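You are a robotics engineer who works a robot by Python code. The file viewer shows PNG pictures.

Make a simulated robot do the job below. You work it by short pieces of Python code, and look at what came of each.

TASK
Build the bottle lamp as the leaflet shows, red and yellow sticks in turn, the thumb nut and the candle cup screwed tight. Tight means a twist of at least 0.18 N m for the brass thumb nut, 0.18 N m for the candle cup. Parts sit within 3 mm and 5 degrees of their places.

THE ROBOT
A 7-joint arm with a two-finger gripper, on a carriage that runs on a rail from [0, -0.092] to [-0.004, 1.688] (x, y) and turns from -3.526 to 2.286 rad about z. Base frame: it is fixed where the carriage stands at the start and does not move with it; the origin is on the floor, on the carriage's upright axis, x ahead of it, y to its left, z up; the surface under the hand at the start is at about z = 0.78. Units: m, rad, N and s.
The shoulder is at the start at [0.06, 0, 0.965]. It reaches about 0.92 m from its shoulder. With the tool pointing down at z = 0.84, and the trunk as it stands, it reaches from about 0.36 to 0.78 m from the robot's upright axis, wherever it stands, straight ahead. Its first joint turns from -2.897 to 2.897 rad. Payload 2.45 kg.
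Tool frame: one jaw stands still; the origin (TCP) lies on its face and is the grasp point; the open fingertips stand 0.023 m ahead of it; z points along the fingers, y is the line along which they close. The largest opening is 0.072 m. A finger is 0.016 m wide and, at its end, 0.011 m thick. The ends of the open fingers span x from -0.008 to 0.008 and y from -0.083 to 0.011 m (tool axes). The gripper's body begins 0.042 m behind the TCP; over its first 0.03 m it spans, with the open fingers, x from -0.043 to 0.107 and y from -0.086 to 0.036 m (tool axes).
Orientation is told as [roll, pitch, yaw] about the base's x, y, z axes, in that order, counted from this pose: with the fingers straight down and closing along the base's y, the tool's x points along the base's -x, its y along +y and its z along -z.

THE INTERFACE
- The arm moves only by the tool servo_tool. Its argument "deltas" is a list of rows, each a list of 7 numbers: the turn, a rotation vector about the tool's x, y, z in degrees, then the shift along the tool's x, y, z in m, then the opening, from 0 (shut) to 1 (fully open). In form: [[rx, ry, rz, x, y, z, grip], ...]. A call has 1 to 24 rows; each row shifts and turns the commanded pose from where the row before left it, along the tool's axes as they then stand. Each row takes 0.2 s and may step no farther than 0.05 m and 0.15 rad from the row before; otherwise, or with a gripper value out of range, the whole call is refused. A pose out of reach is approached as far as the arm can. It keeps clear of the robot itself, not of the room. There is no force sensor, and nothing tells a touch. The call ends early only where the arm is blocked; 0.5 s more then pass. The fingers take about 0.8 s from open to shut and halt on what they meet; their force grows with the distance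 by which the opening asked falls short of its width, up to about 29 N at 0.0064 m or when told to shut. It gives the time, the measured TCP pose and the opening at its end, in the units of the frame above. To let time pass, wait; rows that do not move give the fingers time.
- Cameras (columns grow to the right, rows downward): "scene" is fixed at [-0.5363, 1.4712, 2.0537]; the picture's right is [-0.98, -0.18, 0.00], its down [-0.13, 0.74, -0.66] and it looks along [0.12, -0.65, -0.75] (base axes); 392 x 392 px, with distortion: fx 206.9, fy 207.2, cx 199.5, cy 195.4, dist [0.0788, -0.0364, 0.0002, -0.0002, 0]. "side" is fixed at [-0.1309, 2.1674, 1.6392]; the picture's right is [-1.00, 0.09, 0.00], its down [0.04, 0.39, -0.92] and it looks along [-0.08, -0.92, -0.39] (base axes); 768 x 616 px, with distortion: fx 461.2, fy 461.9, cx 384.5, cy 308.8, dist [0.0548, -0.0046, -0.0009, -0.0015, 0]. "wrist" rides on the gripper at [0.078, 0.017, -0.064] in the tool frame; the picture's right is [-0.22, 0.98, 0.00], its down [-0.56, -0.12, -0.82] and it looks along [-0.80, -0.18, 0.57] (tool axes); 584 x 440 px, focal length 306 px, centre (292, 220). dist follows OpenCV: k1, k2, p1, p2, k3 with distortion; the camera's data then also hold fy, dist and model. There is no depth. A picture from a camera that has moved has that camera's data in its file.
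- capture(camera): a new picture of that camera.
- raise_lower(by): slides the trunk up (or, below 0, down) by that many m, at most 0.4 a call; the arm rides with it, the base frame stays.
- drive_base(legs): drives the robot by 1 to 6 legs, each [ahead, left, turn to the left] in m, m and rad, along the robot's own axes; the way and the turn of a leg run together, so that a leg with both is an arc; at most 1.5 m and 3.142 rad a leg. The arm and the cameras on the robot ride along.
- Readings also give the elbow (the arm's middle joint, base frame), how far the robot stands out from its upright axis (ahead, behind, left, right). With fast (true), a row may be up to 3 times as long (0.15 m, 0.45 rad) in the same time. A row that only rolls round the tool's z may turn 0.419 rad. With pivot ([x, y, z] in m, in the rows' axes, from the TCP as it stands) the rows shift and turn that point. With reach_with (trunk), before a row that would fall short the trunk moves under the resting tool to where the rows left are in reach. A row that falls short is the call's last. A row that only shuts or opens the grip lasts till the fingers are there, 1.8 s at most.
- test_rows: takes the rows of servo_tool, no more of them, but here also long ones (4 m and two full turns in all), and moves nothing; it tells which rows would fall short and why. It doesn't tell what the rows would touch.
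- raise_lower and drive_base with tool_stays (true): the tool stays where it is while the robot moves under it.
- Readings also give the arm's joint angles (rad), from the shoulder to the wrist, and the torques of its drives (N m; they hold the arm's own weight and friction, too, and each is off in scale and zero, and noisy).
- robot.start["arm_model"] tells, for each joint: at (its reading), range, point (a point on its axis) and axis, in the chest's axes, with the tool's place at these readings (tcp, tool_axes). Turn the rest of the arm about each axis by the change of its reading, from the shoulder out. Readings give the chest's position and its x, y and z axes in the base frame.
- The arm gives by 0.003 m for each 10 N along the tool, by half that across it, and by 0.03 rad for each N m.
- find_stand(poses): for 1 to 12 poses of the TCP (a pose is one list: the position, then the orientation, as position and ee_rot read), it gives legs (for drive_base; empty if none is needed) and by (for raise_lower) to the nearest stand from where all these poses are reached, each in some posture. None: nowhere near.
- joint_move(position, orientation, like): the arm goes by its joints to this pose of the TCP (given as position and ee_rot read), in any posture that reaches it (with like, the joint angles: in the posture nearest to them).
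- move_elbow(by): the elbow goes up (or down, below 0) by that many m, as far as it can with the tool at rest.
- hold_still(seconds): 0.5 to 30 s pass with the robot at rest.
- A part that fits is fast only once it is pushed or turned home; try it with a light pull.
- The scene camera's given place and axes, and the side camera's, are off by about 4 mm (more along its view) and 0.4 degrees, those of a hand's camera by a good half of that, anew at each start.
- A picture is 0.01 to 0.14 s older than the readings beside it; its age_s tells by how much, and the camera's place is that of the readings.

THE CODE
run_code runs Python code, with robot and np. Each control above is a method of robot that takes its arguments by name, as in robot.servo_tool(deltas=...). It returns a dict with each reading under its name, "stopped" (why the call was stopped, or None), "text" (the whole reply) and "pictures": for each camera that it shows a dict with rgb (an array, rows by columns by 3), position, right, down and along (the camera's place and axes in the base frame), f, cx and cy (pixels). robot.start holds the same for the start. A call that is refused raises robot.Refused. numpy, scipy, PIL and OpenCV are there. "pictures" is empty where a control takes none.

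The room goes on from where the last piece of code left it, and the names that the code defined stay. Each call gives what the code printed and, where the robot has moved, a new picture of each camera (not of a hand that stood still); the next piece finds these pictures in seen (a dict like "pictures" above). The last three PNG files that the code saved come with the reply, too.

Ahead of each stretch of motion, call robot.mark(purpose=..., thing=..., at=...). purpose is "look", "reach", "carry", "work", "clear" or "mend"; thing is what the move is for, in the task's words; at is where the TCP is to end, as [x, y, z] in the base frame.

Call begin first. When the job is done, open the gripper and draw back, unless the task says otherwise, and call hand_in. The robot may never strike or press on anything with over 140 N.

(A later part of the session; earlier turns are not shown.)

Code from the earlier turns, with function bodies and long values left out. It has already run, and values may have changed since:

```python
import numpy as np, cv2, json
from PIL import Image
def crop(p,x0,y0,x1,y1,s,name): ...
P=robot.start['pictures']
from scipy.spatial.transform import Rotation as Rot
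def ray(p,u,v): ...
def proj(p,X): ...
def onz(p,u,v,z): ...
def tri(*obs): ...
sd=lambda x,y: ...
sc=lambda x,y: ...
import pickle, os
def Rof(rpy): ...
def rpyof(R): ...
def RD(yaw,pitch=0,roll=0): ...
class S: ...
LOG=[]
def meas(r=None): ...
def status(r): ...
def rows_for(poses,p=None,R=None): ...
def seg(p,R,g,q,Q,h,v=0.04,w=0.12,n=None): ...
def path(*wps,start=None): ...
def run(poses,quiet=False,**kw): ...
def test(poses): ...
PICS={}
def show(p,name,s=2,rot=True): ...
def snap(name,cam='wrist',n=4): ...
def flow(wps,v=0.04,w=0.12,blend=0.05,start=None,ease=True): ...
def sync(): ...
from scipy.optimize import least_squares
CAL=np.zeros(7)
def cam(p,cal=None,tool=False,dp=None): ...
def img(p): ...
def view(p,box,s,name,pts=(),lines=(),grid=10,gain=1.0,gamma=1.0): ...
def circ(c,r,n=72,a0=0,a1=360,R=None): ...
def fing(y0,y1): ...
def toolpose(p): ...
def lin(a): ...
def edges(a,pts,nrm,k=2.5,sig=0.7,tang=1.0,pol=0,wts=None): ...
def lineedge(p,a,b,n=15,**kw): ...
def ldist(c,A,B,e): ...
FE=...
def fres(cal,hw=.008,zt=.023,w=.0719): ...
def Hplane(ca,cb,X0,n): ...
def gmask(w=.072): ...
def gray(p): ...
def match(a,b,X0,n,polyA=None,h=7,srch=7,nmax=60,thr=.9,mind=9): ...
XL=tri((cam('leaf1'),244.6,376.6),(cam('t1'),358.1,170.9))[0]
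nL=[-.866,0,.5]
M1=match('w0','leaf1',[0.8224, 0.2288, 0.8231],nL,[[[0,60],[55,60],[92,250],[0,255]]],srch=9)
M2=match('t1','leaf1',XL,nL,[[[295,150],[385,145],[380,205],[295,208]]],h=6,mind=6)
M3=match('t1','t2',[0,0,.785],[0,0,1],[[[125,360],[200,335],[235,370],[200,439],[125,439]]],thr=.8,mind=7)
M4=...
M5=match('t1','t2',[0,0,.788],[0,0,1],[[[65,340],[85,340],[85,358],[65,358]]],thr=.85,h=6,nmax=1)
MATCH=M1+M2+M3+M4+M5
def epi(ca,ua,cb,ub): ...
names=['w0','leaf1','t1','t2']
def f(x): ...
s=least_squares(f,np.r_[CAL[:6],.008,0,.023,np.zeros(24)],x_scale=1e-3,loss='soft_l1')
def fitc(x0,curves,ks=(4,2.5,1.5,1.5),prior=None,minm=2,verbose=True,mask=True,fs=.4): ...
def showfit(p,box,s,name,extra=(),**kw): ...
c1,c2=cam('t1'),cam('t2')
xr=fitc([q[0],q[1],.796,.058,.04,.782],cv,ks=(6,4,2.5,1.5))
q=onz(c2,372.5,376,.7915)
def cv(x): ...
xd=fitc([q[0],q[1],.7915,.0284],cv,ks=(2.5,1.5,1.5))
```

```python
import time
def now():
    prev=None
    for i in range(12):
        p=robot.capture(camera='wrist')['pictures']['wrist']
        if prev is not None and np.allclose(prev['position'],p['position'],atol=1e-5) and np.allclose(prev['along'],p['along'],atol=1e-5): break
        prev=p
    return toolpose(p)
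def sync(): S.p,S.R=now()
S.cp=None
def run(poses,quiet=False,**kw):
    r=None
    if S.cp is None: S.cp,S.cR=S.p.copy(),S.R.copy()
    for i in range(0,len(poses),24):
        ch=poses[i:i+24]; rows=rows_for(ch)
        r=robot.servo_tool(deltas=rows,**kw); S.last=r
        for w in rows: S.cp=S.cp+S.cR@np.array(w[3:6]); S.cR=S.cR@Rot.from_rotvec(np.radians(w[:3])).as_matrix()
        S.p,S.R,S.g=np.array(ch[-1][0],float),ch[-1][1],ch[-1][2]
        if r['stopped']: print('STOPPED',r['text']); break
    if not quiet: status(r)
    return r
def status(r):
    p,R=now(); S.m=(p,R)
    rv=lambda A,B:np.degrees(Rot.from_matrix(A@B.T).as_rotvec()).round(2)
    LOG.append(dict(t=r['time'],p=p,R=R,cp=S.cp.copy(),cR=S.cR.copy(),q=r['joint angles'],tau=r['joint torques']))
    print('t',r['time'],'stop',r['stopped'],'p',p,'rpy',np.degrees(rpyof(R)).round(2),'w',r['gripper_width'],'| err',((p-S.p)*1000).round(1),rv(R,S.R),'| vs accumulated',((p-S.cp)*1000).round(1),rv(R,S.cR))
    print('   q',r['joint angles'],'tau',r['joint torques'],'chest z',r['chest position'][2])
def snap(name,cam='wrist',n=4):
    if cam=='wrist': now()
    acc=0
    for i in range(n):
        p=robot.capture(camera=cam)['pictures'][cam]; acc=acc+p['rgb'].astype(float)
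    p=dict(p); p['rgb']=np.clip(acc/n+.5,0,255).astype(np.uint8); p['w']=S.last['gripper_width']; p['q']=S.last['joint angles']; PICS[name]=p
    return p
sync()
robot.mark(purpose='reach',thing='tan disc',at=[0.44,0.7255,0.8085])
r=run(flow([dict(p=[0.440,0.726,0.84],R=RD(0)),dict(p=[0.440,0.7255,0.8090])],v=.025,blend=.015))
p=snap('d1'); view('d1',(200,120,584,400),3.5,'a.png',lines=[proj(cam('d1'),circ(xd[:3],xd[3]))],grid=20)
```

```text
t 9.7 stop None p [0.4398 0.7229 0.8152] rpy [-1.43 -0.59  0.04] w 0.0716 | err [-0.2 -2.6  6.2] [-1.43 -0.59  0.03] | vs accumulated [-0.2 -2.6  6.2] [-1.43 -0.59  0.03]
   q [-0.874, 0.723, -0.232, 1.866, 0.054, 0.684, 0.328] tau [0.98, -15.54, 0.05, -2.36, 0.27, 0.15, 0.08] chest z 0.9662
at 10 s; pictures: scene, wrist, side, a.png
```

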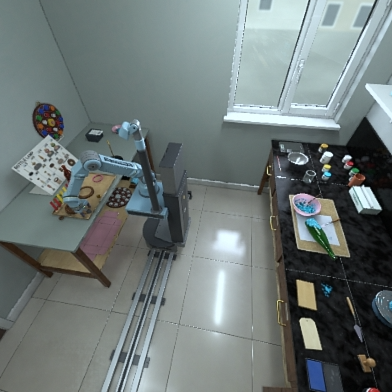

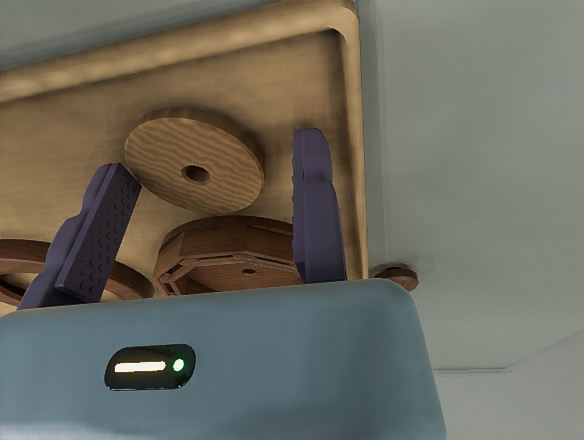

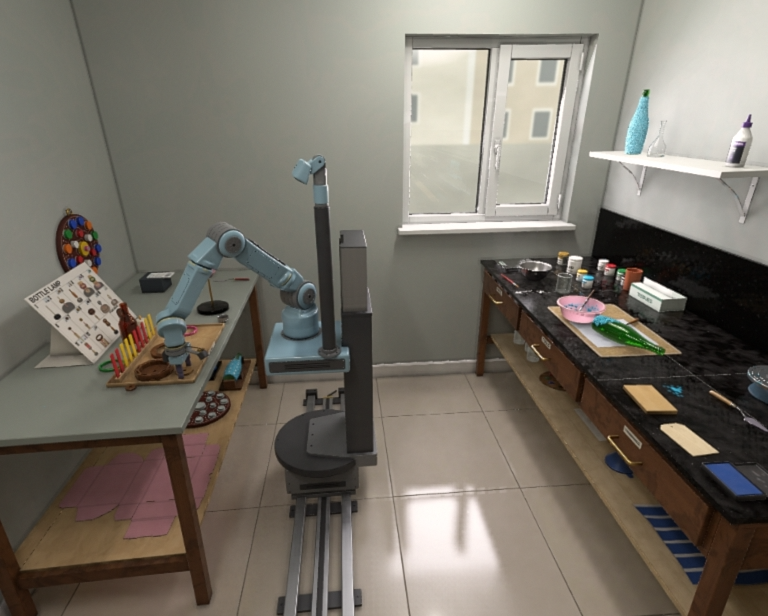

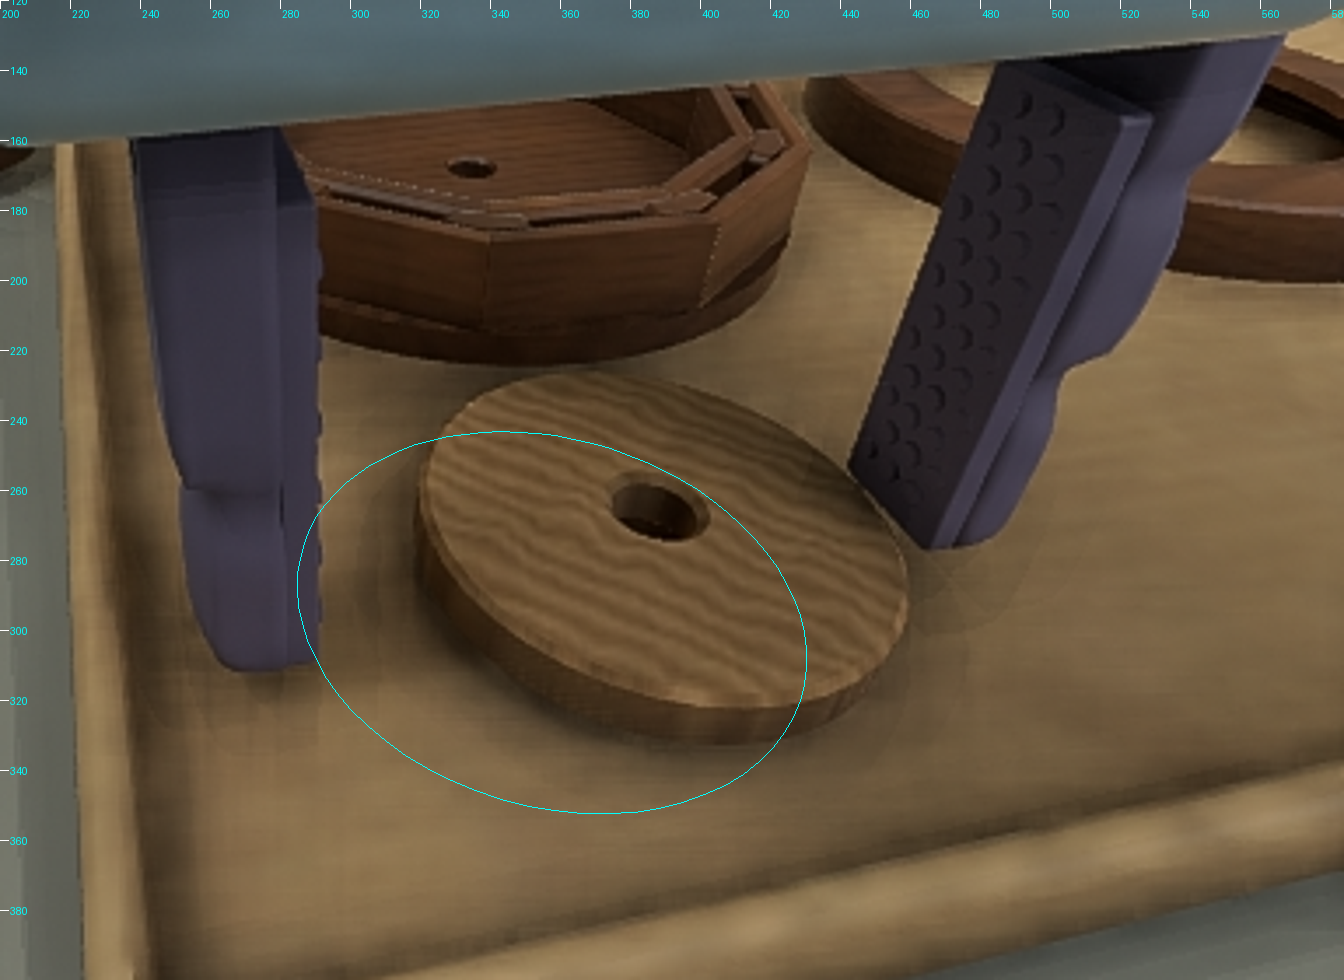

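```python
c3=cam('d1')
print(proj(c3,[0.5497,0.6666,0.7883]))
print(tri((c2,867/2.5,609/2.5),(c3,334.5,167.5)),tri((c1,451/2.5,968/2.5),(c3,334.5,167.5)))
print('disc hole if not moved',tri((c2,372.5,375),(c3,388.5,264.5)))
print(onz(c3,388.5,264.5,.790))
tp,tR=now()
for y in (0,.011,-.0716,-.083): print(y,tp+tR@[0,y,.023])
view('d1',(200,130,584,440),3.5,'a.png',lines=[proj(c3,circ(xr[:3],xr[3])),proj(c3,circ([xr[0],xr[1],xr[5]],xr[3]))],grid=20,gain=1.7)
s2=snap('s_d1','side'); crop(s2,150,330,230,400,12,'b.png')
```

```text
[333.1782 171.0119]
(array([0.5456, 0.6685, 0.7929]), [0.0009, 0.0009]) (array([0.5484, 0.6657, 0.7912]), [0.0007, 0.0007])
disc hole if not moved (array([0.4236, 0.7002, 0.8196]), [0.0054, 0.0054])
[0.4496 0.6746 0.79  ]
0 [0.44   0.7223 0.7922]
0.011 [0.44   0.7333 0.7919]
-0.0716 [0.44   0.6507 0.794 ]
-0.083 [0.44   0.6393 0.7943]
at 10 s; pictures: a.png, b.png
```

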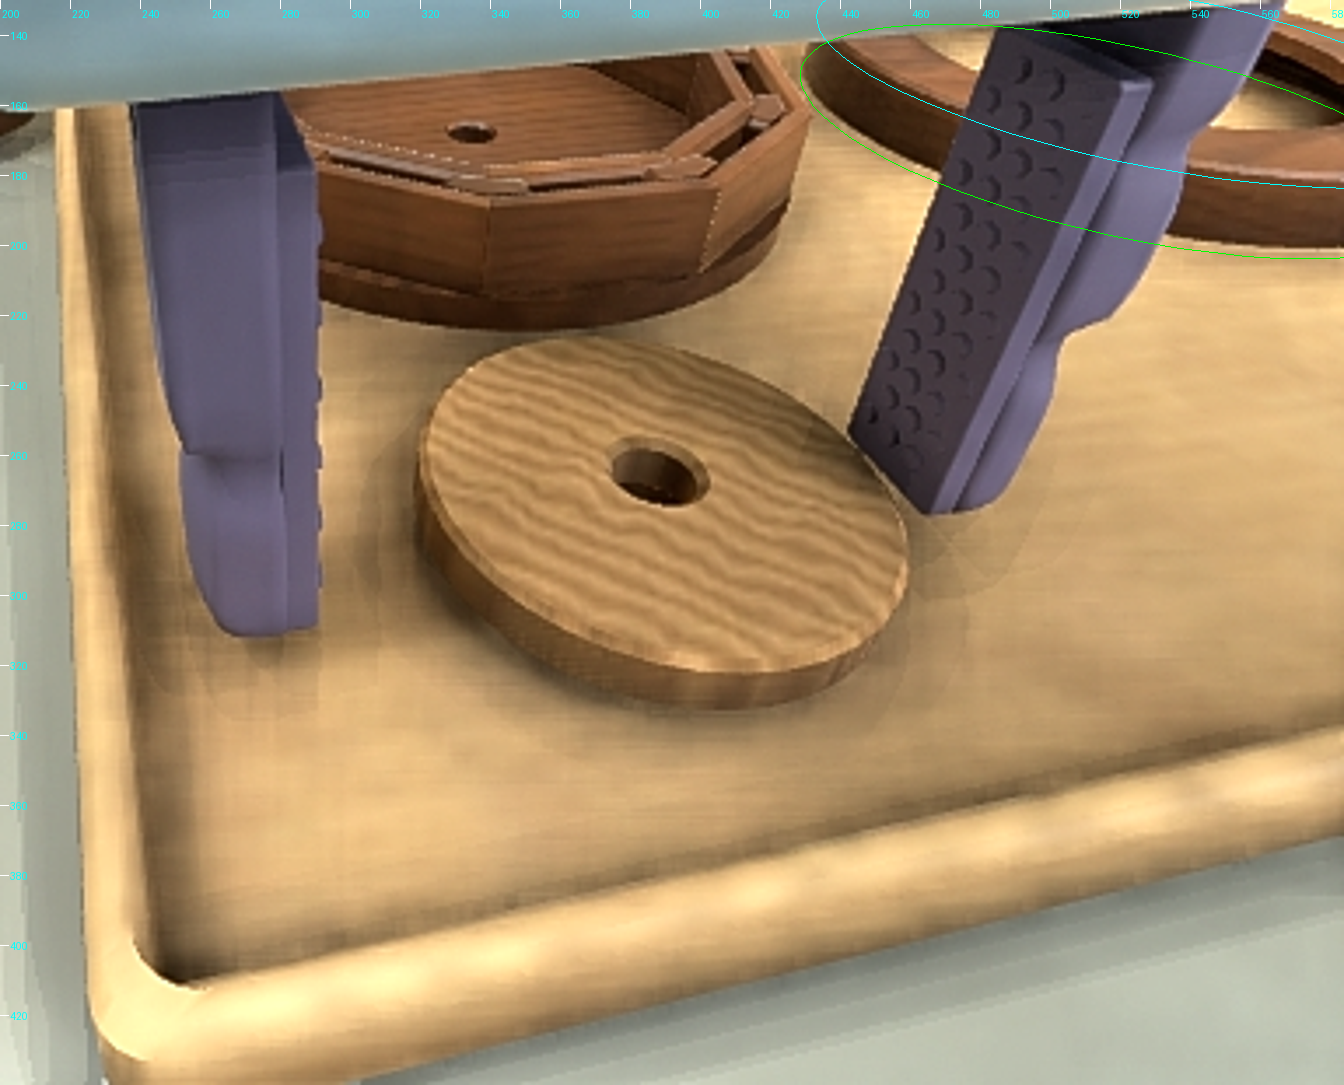

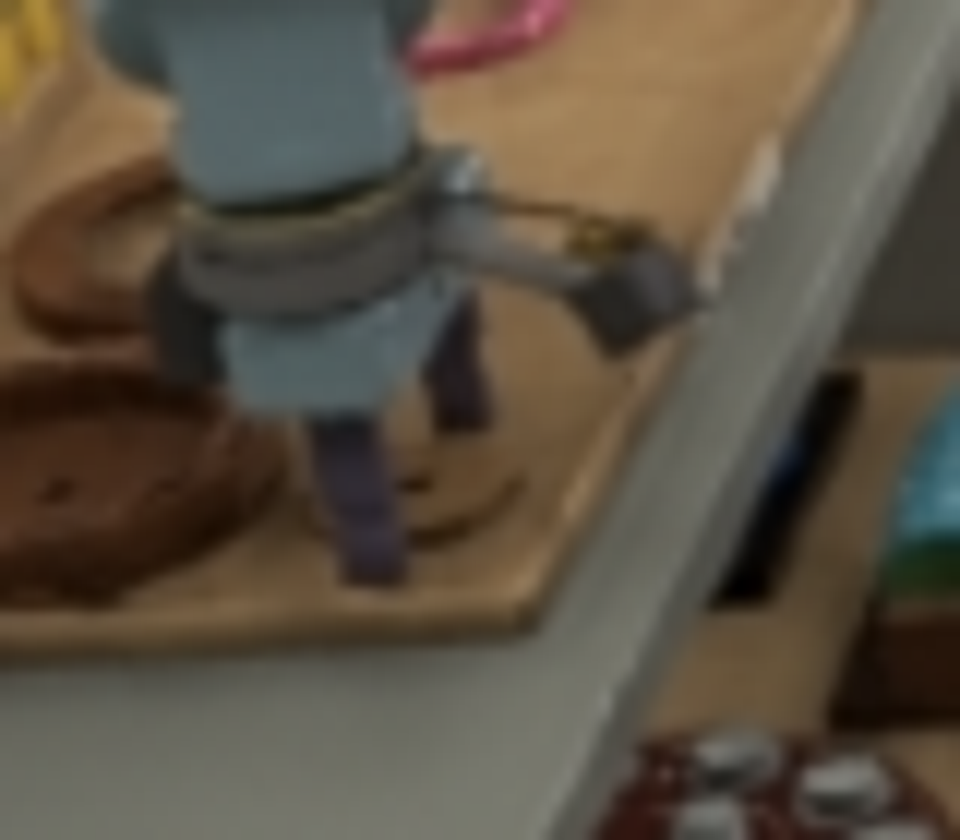

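```python
for z in (.789,.793,.797,.801):
    out=[]
    for n,c,uv in (('t2',c2,(372.5,376)),('d1',c3,(388.5,265.5))):
        q=onz(c,*uv,z); r0=0.0288*(c['position'][2]-z)/(c['position'][2]-.7893) if n=='t2' else 0.029*(c['position'][2]-z)/(c['position'][2]-.7893)
        x=fitc([q[0],q[1],r0],lambda x:[(n,c,circ([x[0],x[1],z],x[2],80),dict(mask=False))],verbose=False,ks=(5,3,2,1.5)); out.append(x)
    print(z,out)
showfit('d1',(290,210,480,350),7,'a.png',gain=1.7)
# dish and tray features in three views
M6=match('t2','d1',[0,0,.806],[0,0,1],[[[295,255],[400,262],[410,225],[430,240],[410,290],[295,285]]],thr=.8,h=5,mind=7)
for a,ua,b,ub in M6: print(ua,epi(cam(a),ua,cam(b),ub))
for n in ('t1','t2','d1'): print(n,toolpose(PICS[n])[0],np.degrees(rpyof(toolpose(PICS[n])[1])))
print('tray left rim',onz(c3,221,300,.795),onz(c2,690/2.5,1000/2.5,.795),onz(c1,178/2.5,1050/2.5,.795))
```

```text
0.789 [array([0.4401, 0.6938, 0.0289]), array([0.4493, 0.6748, 0.0295])]
0.793 [array([0.4383, 0.6953, 0.0282]), array([0.4455, 0.6776, 0.0282])]
0.797 [array([0.4365, 0.6967, 0.0275]), array([0.4416, 0.6804, 0.027 ])]
0.801 [array([0.4346, 0.6982, 0.0268]), array([0.4378, 0.6832, 0.0257])]
[403.5 263.5] (np.float64(1.7513187536680193), array([0.4987, 0.6466, 0.8088]))
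[414.5 253.5] (np.float64(1.0726603227511853), array([0.5075, 0.6332, 0.8078]))
[418.5 238.5] (np.float64(1.3418727866203504), array([0.5209, 0.6222, 0.8091]))
[361.5 277.5] (np.float64(1.9373331874094175), array([0.4937, 0.6793, 0.8078]))
[412.5 243.5] (np.float64(1.4262466541370544), array([0.5164, 0.6298, 0.8093]))
[352.5 282.5] (np.float64(2.101468234859581), array([0.4903, 0.687 , 0.8085]))
[393.5 262.5] (np.float64(1.5680211643249065), array([0.5011, 0.653 , 0.8089]))
t1 [0.5176 0.5804 0.9992] [-0.3079  7.9971  7.9772]
t2 [0.4427 0.7391 0.8872] [ 0.4767 -0.0256 -0.0254]
d1 [0.4398 0.7229 0.8152] [-1.4304 -0.5864  0.0406]
tray left rim [0.4388 0.7472 0.795 ] [0.4366 0.7476 0.795 ] [0.5277 0.7436 0.795 ]
at 10 s; pictures: a.png
```

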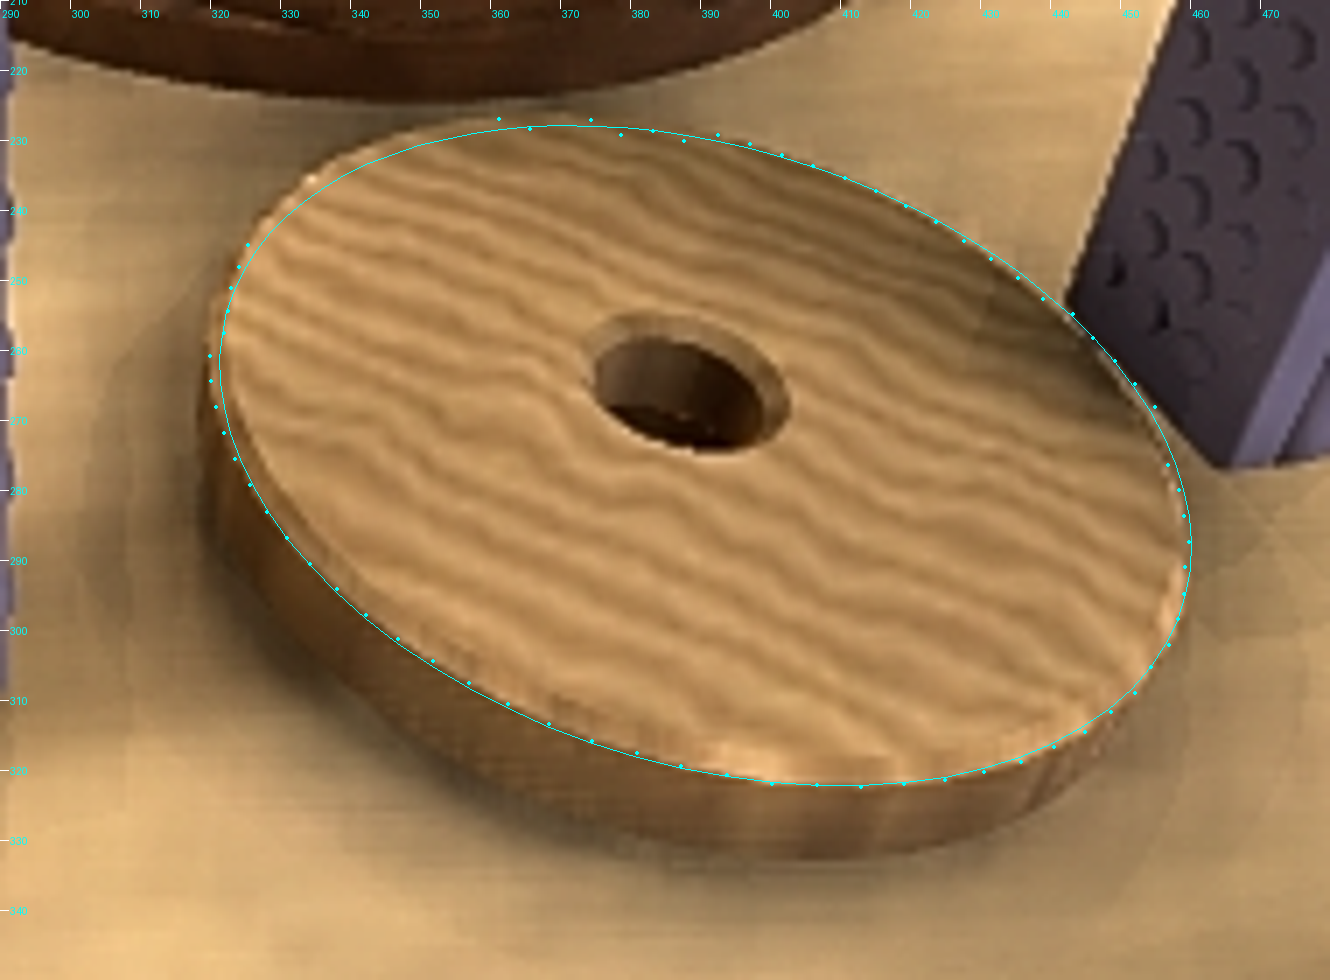

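```python
robot.mark(purpose='mend',thing='tan disc',at=[0.4455,0.7136,0.8115])
r=run(path(dict(p=[0.440,0.7250,0.821],v=.008),dict(p=[0.4455,0.7136,0.823],v=.01)))
p=snap('d2'); c4=cam('d2')
q=np.array([0.4455,0.6776])
x=fitc([q[0],q[1],.0282],lambda x:[('d2',c4,circ([x[0],x[1],.793],x[2],80),dict(mask=True))],ks=(6,4,2,1.5))
showfit('d2',(230,130,584,400),3.5,'a.png',gain=1.5,grid=20)
```

```text
t 10.9 stop None p [0.4452 0.7107 0.8221] rpy [-0.1  -0.11  0.06] w 0.0722 | err [-0.3 -2.9 -0.9] [-0.1  -0.11  0.06] | vs accumulated [-0.3 -2.9 -0.9] [-0.1  -0.11  0.06]
   q [-0.829, 0.695, -0.211, 1.887, 0.065, 0.679, 0.29] tau [0.14, -22.13, -1.1, -5.09, -0.23, 0.07, -0.05] chest z 0.9659
fit [444.59 676.42  26.62] sd [0.06 0.06 0.05] n [52] med 0.42
at 11 s; pictures: scene, wrist, side, a.png
```

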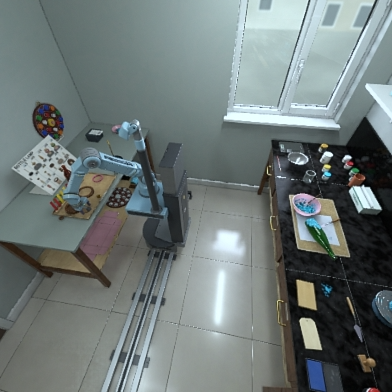

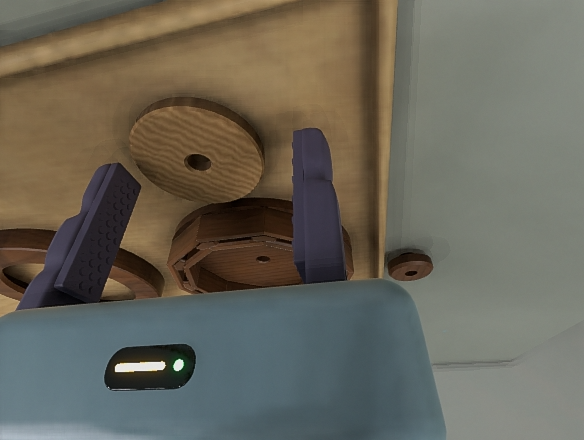

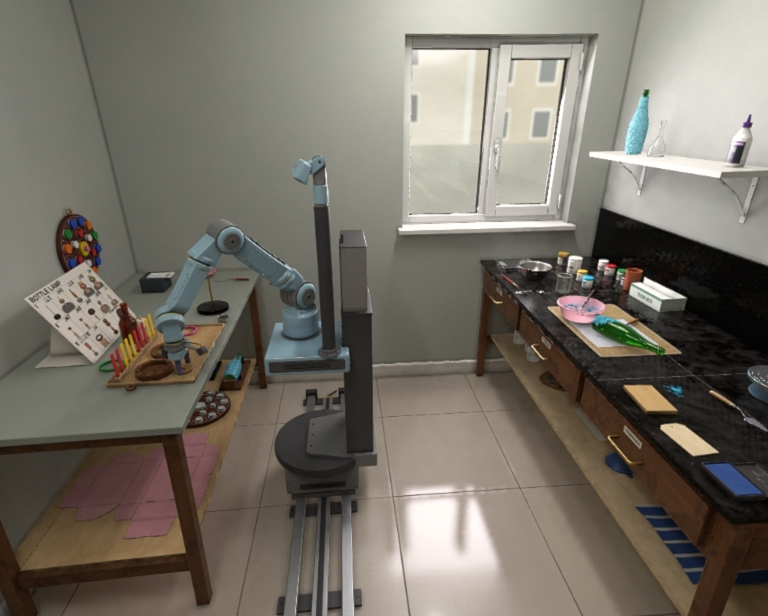

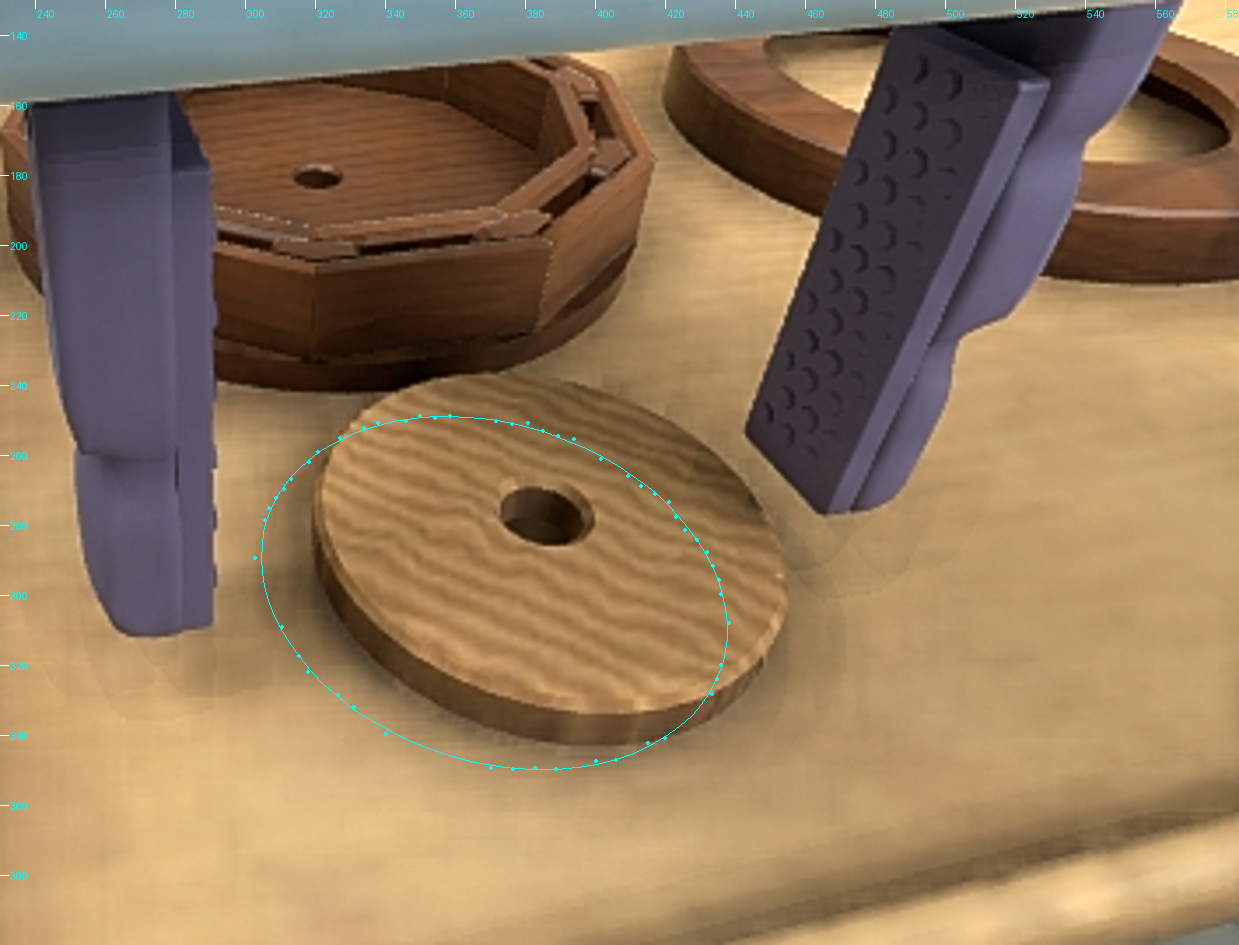

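```python
for z in (.790,.793,.796,.799):
    out=[]
    for n,c,uv in (('t2',c2,(372.5,376)),('d1',c3,(388.5,265.5)),('d2',c4,(386.3,276.8))):
        q=onz(c,*uv,z); r0=(0.0288 if n=='t2' else .0293)*(c['position'][2]-z)/(c['position'][2]-.7893)
        x=fitc([q[0],q[1],r0],lambda x:[(n,c,circ([x[0],x[1],z],x[2],80),dict(mask=False))],verbose=False,ks=(3,2,1.5)); out.append(x)
    print(z,out)
showfit('d2',(290,210,480,350),7,'a.png',gain=1.7)
print(tri((c4,320.5,180.2),(c3,334.5,167.5)),tri((c4,320.5,180.2),(c2,867/2.5,609/2.5)),tri((c4,320.5,180.2),(c1,451/2.5,968/2.5)))
print(robot.test_rows(deltas=[[0,0,0,0,0,0.01,1]]))
```

```text
0.79 [array([0.4397, 0.6942, 0.0287]), array([0.4483, 0.6755, 0.0292]), array([0.4532, 0.6647, 0.0292])]
0.793 [array([0.4383, 0.6953, 0.0282]), array([0.4455, 0.6776, 0.0282]), array([0.4506, 0.6665, 0.0283])]
0.796 [array([0.4369, 0.6964, 0.0277]), array([0.4426, 0.6797, 0.0273]), array([0.448 , 0.6683, 0.0274])]
0.799 [array([0.4355, 0.6975, 0.0271]), array([0.4397, 0.6818, 0.0263]), array([0.4453, 0.6702, 0.0265])]
(array([0.5383, 0.67  , 0.7961]), [0.0004, 0.0004]) (array([0.5505, 0.6664, 0.7888]), [0.0008, 0.0008]) (array([0.5487, 0.6659, 0.7898]), [0.0004, 0.0004])
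{'stopped': None, 'text': 'every row is in reach', 'every row is in reach': '', 'pictures': {}}
at 11 s; pictures: scene, wrist, side, a.png
```

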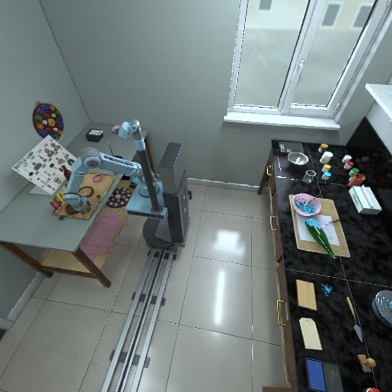

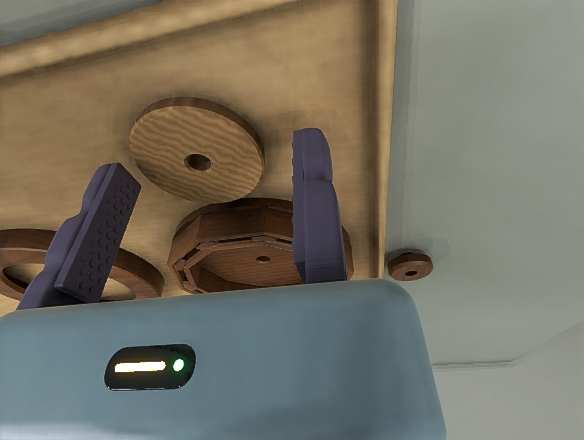

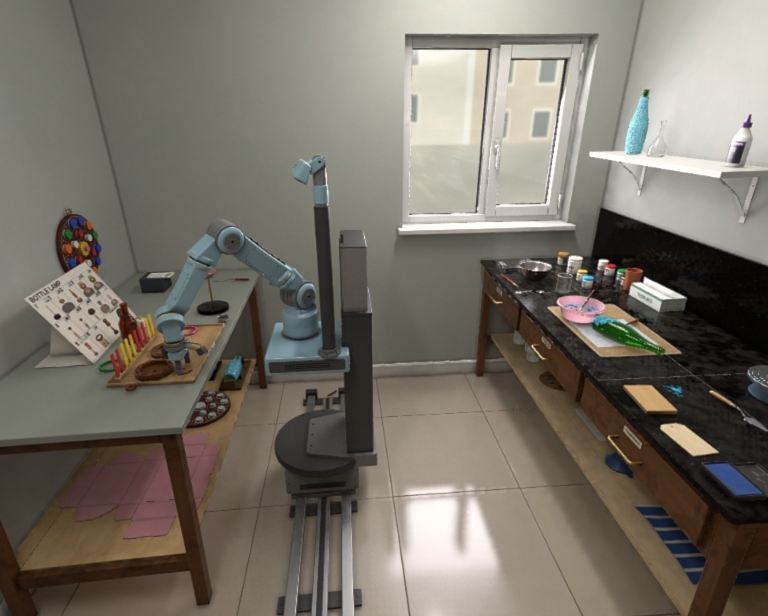

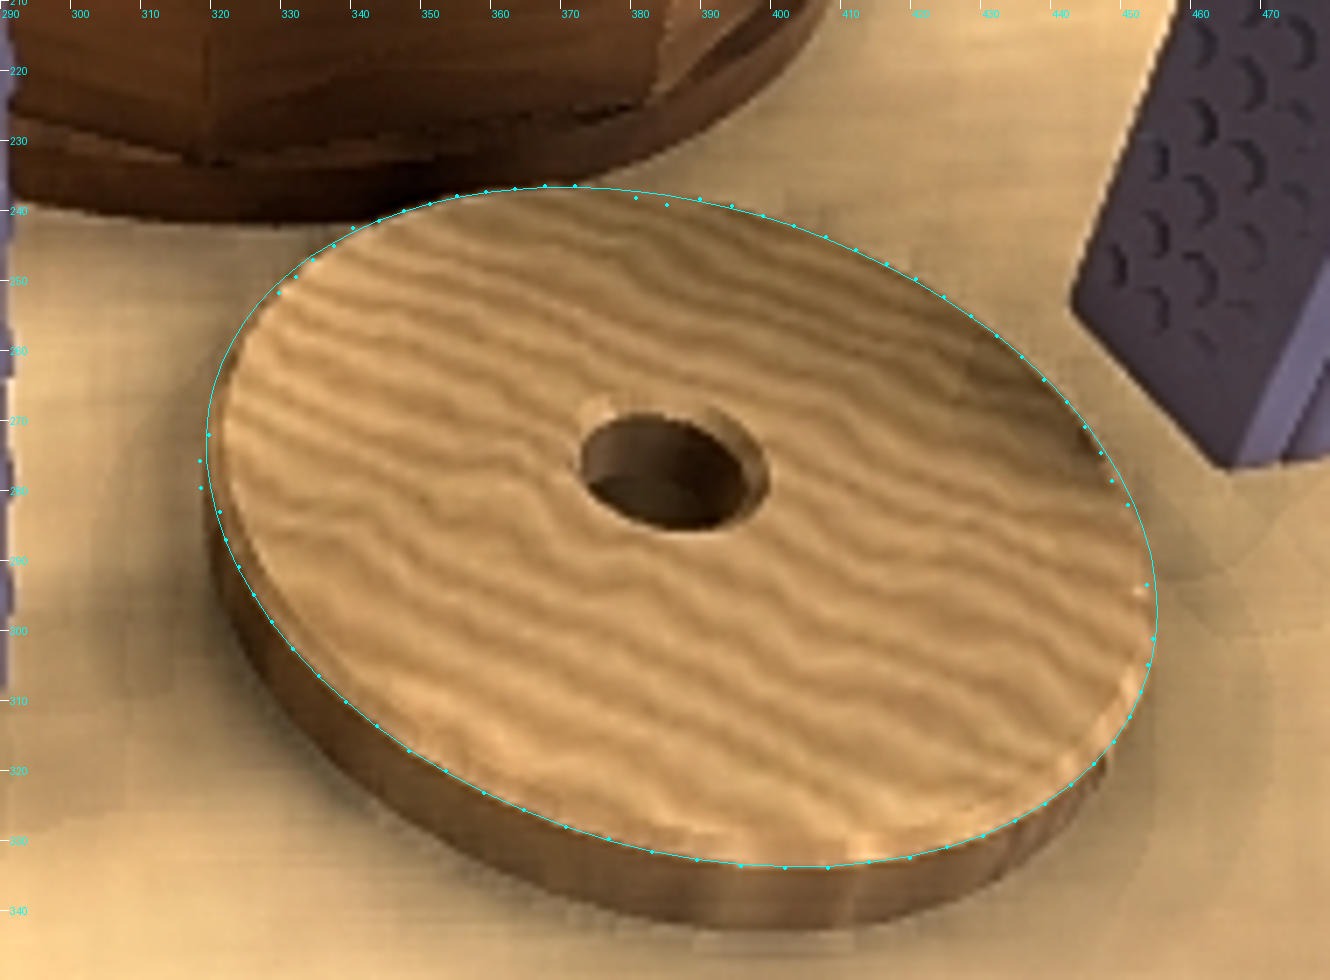

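```python
def ortho(n,z,x0,x1,y0,y1,res=.0004,gain=1.4):
    xs=np.arange(x1,x0,-res); ys=np.arange(y1,y0,-res); X,Y=np.meshgrid(xs,ys,indexing='ij')
    uv=proj(cam(n),np.stack([X.ravel(),Y.ravel(),np.full(X.size,z)],1)).reshape(*X.shape,2).astype(np.float32)-.5
    return np.clip(cv2.remap(np.ascontiguousarray(img(n)),uv[...,0],uv[...,1],cv2.INTER_CUBIC)*gain,0,255).astype(np.uint8)
Image.fromarray(np.hstack([ortho(n,.793,.39,.58,.6,.78) for n in ('t2','d1','d2')])).save('a.png')
s3=snap('s_d2','side',n=8)
ims=[crop(q,160,345,210,395,9,'tmp.png') for q in (P['side'],s2,s3)]
Image.fromarray(np.hstack([np.clip(np.array(i)*1.5,0,255).astype(np.uint8) for i in ims])).save('b.png'); os.remove('tmp.png')
```

```text
at 11 s; pictures: a.png, b.png
```

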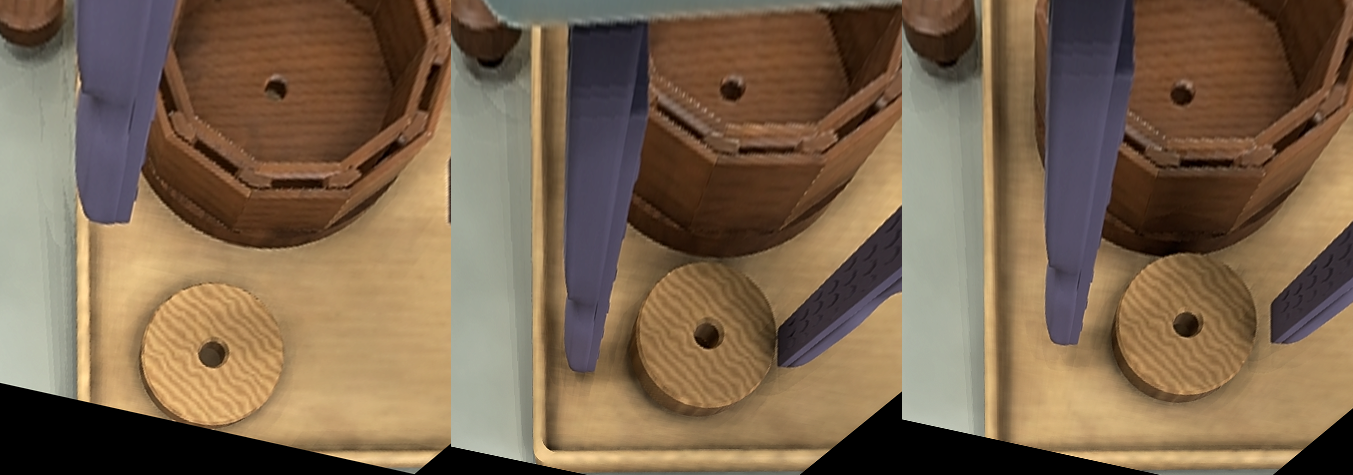

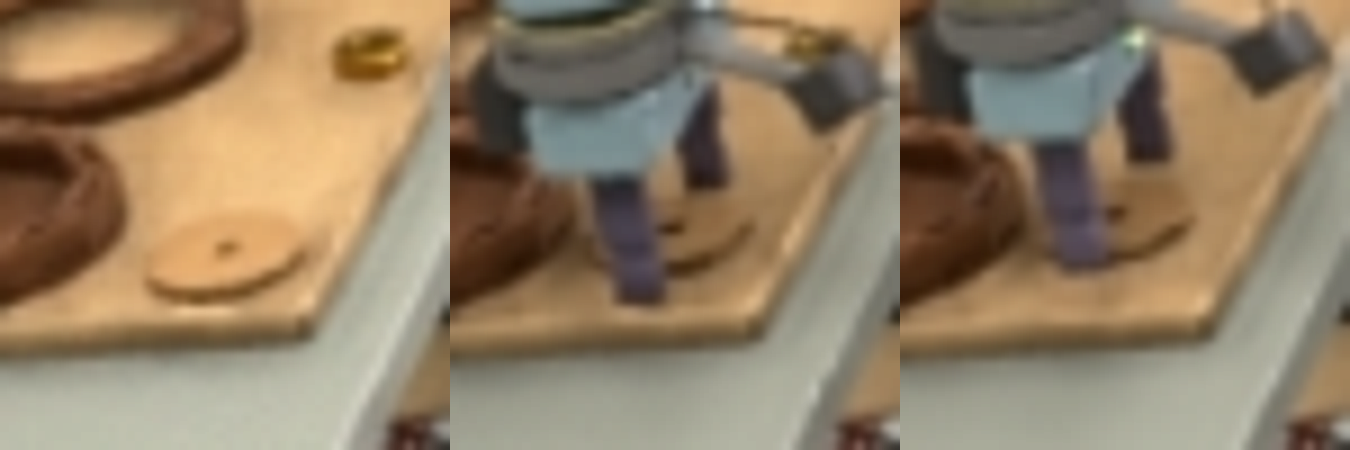

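```python
AM=robot.start['arm_model']
def fk(q,chest=(-0.0013,0.4025,0.9646)):
    T=np.eye(4); ax=[];pt=[]
    for i in range(7):
        a=np.array(AM['axis'][i],float); a/=np.linalg.norm(a); p=np.array(AM['point'][i],float)
        ax.append(T[:3,:3]@a); pt.append(T[:3,:3]@p+T[:3,3]+chest)
        M=np.eye(4); M[:3,:3]=Rot.from_rotvec(a*(q[i]-AM['at'][i])).as_matrix(); M[:3,3]=p-M[:3,:3]@p; T=T@M
    tcp=T[:3,:3]@np.array(AM['tcp'])+T[:3,3]+chest; R=T[:3,:3]@np.array(AM['tool_axes']).T
    J=np.array([np.r_[np.cross(a,tcp-p),a] for a,p in zip(ax,pt)]).T
    return tcp,R,J,np.array(pt)
for n in ('leaf1','t1','t2','d1','d2'):
    t,R,J,_=fk(PICS[n]['q']); tp,tR=toolpose(PICS[n]); print(n,((t-tp)*1000).round(1),np.degrees(Rot.from_matrix(R@tR.T).as_rotvec()).round(2))
t,R,J,_=fk(LOG[0]['q']); dt=np.array(LOG[0]['tau'])-np.array(LOG[1]['tau']); print(dt)
print('wrench',np.linalg.lstsq(J.T,-dt,rcond=None)[0])
for y in (0.005,-.036,-.077):
    r_=R@[0,y,.023]; A=J[:3].T+J[3:].T@np.array([[0,-r_[2],r_[1]],[r_[2],0,-r_[0]],[-r_[1],r_[0],0]]); W=1/np.array([.6,.8,.6,.5,.12,.12,.08])
    F=np.linalg.lstsq(A*W[:,None],-dt*W,rcond=None); print(y,F[0],F[1])
for n,c,x0 in (('t2',c2,[0.4383,0.6953]),('d1',c3,[0.4455,0.6776]),('d2',c4,[0.4506,0.6665])):
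    x=fitc([*x0,.793,0,0],lambda x:[(n,c,circ(x[:3],.0282,100,R=Rot.from_rotvec([x[3],x[4],0]).as_matrix()),dict(mask=False))],ks=(3,2,1.5))
view('d1',(420,230,500,300),14,'a.png',gain=1.8)
```

```text
leaf1 [-0.6 -1.4  0.5] [ 0.03 -0.1  -0.11]
t1 [-0.8 -0.   0.5] [ 0.04 -0.   -0.07]
t2 [-0.7 -1.5 -0. ] [-0.09 -0.04 -0.  ]
d1 [ 0.  -0.3 -2.5] [-0.09  0.12 -0.  ]
d2 [-1.6  0.2 -1.1] [-0.07  0.06 -0.07]
Traceback (most recent call last):
  File "code20", line 14, in <module>
    t,R,J,_=fk(LOG[0]['q']); dt=np.array(LOG[0]['tau'])-np.array(LOG[1]['tau']); print(dt)
               ~~~~~~^^^^^
KeyError: 'q'
at 11 s; pictures: none, as the robot has not moved
```

```python
LOG=[l for l in LOG if 'q' in l]
t,R,J,_=fk(LOG[0]['q']); dt=np.array(LOG[0]['tau'])-np.array(LOG[1]['tau']); print(dt)
print('wrench',np.linalg.lstsq(J.T,-dt,rcond=None)[0])
for y in (0.005,-.036,-.077):
    r_=R@[0,y,.023]; A=J[:3].T+J[3:].T@np.array([[0,-r_[2],r_[1]],[r_[2],0,-r_[0]],[-r_[1],r_[0],0]]); W=1/np.array([.6,.8,.6,.5,.12,.12,.08])
    F=np.linalg.lstsq(A*W[:,None],-dt*W,rcond=None); print(y,F[0],F[1])
for n,c,x0 in (('t2',c2,[0.4383,0.6953]),('d1',c3,[0.4455,0.6776]),('d2',c4,[0.4506,0.6665])):
    x=fitc([*x0,.793,0,0],lambda x:[(n,c,circ(x[:3],.0282,100,R=Rot.from_rotvec([x[3],x[4],0]).as_matrix()),dict(mask=False))],ks=(3,2,1.5))
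view('d1',(420,230,500,300),14,'a.png',gain=1.8)
```

```text
[0.84 6.59 1.15 2.73 0.5  0.08 0.13]
wrench [-0.8291  1.2854 14.4929 -1.2807 -0.6504 -0.0172]
0.005 [ 0.602  -1.3484 13.7957] [17.3292]
-0.036 [ 1.1289  0.2498 13.9796] [5.8459]
-0.077 [ 1.1888  1.871  13.6538] [1.5167]
fit [438.34 695.25 792.92   1.94  -0.05] sd [0.12 0.13 0.31 4.69 5.26] n [89] med 0.2
fit [444.3  678.94 794.76  32.85  -8.68] sd [0.09 0.08 0.11 1.82 1.79] n [91] med 0.13
fit [451.87 665.01 791.26   2.51 -31.43] sd [0.11 0.09 0.14 2.72 2.6 ] n [95] med 0.18
at 11 s; pictures: a.png
```

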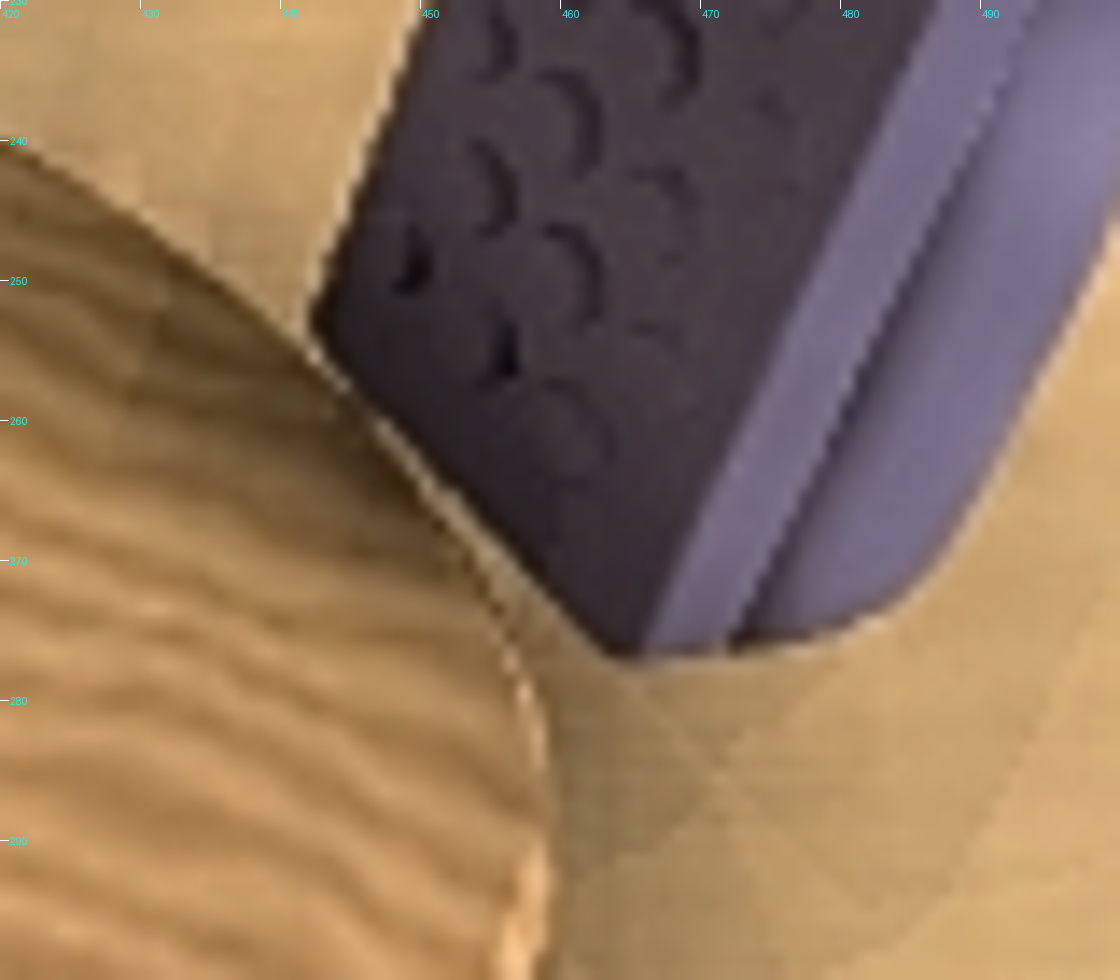

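```python
S.p=np.array([0.4455,0.7112,0.8223]); S.R=RD(0.03,-0.05,-0.15); S.cp,S.cR=S.p.copy(),S.R.copy()
robot.mark(purpose='mend',thing='tan disc',at=[0.451,0.702,0.8115])
r=run(path(dict(p=[0.451,0.7025,0.8215],R=RD(0),n=2),dict(p=[0.451,0.702,0.8115],n=3)))
p=snap('d3'); c5=cam('d3')
x=fitc([0.451,0.666,.793],lambda x:[('d3',c5,circ(x,.0282,80),dict(mask=True))],ks=(6,4,2,1.5))
showfit('d3',(230,130,584,400),3.5,'a.png',gain=1.5,grid=20)
```

```text
t 12.4 stop None p [0.451  0.7012 0.8117] rpy [-0.03 -0.14 -0.01] w 0.0722 | err [-0.  -0.8  0.2] [-0.03 -0.14 -0.01] | vs accumulated [-0.  -0.8  0.2] [-0.03 -0.14 -0.01]
   q [-0.799, 0.71, -0.201, 1.895, 0.077, 0.649, 0.272] tau [0.35, -22.09, -1.03, -4.58, -0.11, 0.04, 0.03] chest z 0.9659
fit [450.57 666.73 793.02] sd [0.07 0.06 0.1 ] n [67] med 0.2
at 12 s; pictures: scene, wrist, side, a.png
```

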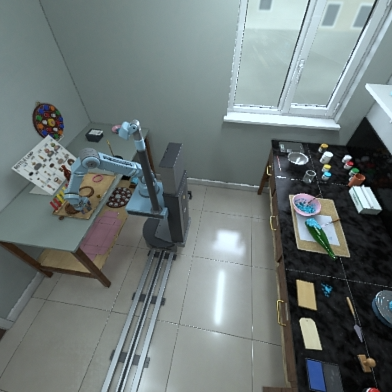

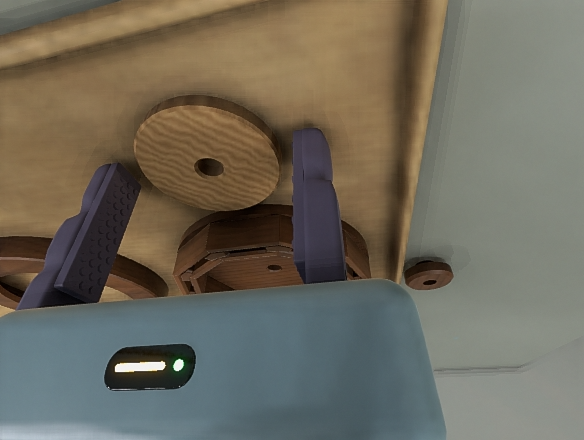

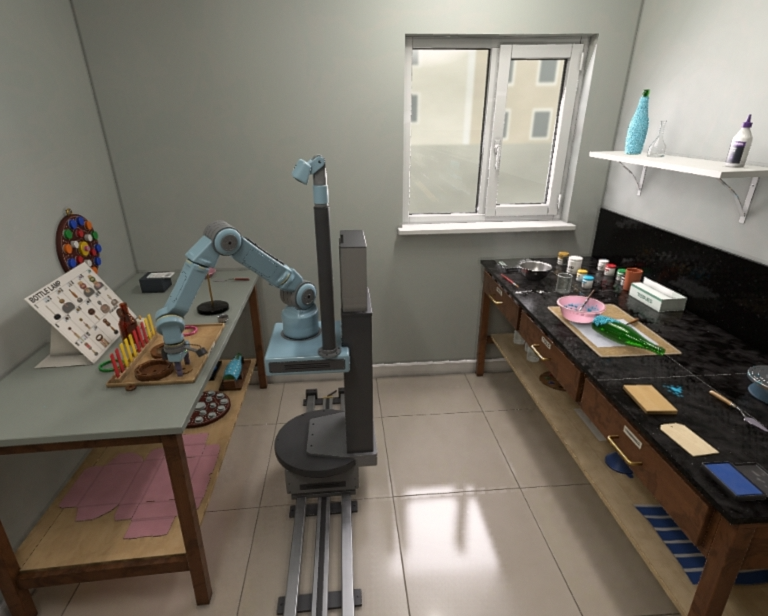

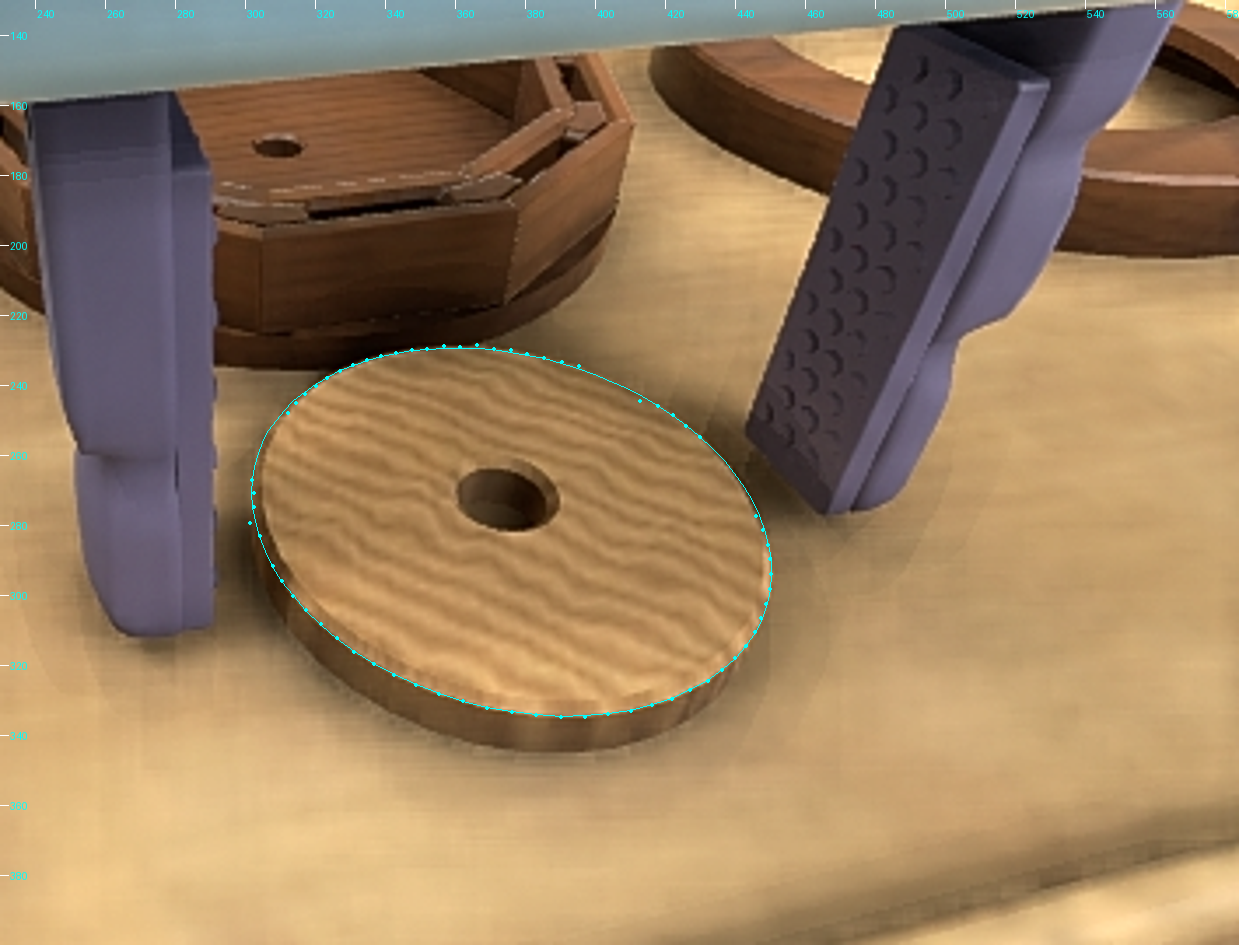

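```python
G=lambda w:float(np.clip(w/.072,0,1))
robot.mark(purpose='reach',thing='tan disc',at=[0.4507,0.6955,0.8105])
r=run(path(dict(p=[0.4507,0.6964,0.8103],g=G(.060),n=2),dict(g=G(.049),n=1),dict(n=1)))
p=snap('d4'); c6=cam('d4'); ct=cam('d4',tool=True)
x=fitc([0.0,-.0282,.0175,.0282],lambda x:[('d4',ct,circ(x[:3],x[3],80),dict(mask=True))],ks=(6,4,2,1.5),prior=lambda x:(x[3]-.0282)/.00003)
showfit('d4',(230,130,584,400),3.5,'a.png',gain=1.5,grid=20)
```

```text
t 13.9 stop None p [0.4503 0.6957 0.8103] rpy [-0.19 -0.11 -0.06] w 0.0583 | err [-0.4 -0.7  0. ] [-0.19 -0.11 -0.06] | vs accumulated [-0.4 -0.7  0. ] [-0.19 -0.11 -0.06]
   q [-0.789, 0.707, -0.199, 1.909, 0.08, 0.637, 0.265] tau [0.94, -21.89, -0.52, -4.54, -0.18, 0.03, -0.04] chest z 0.9659
fit [  0.42 -28.59  18.12  28.2 ] sd [0.07 0.06 0.1  0.01] n [54] med 0.1
at 14 s; pictures: scene, wrist, side, a.png
```

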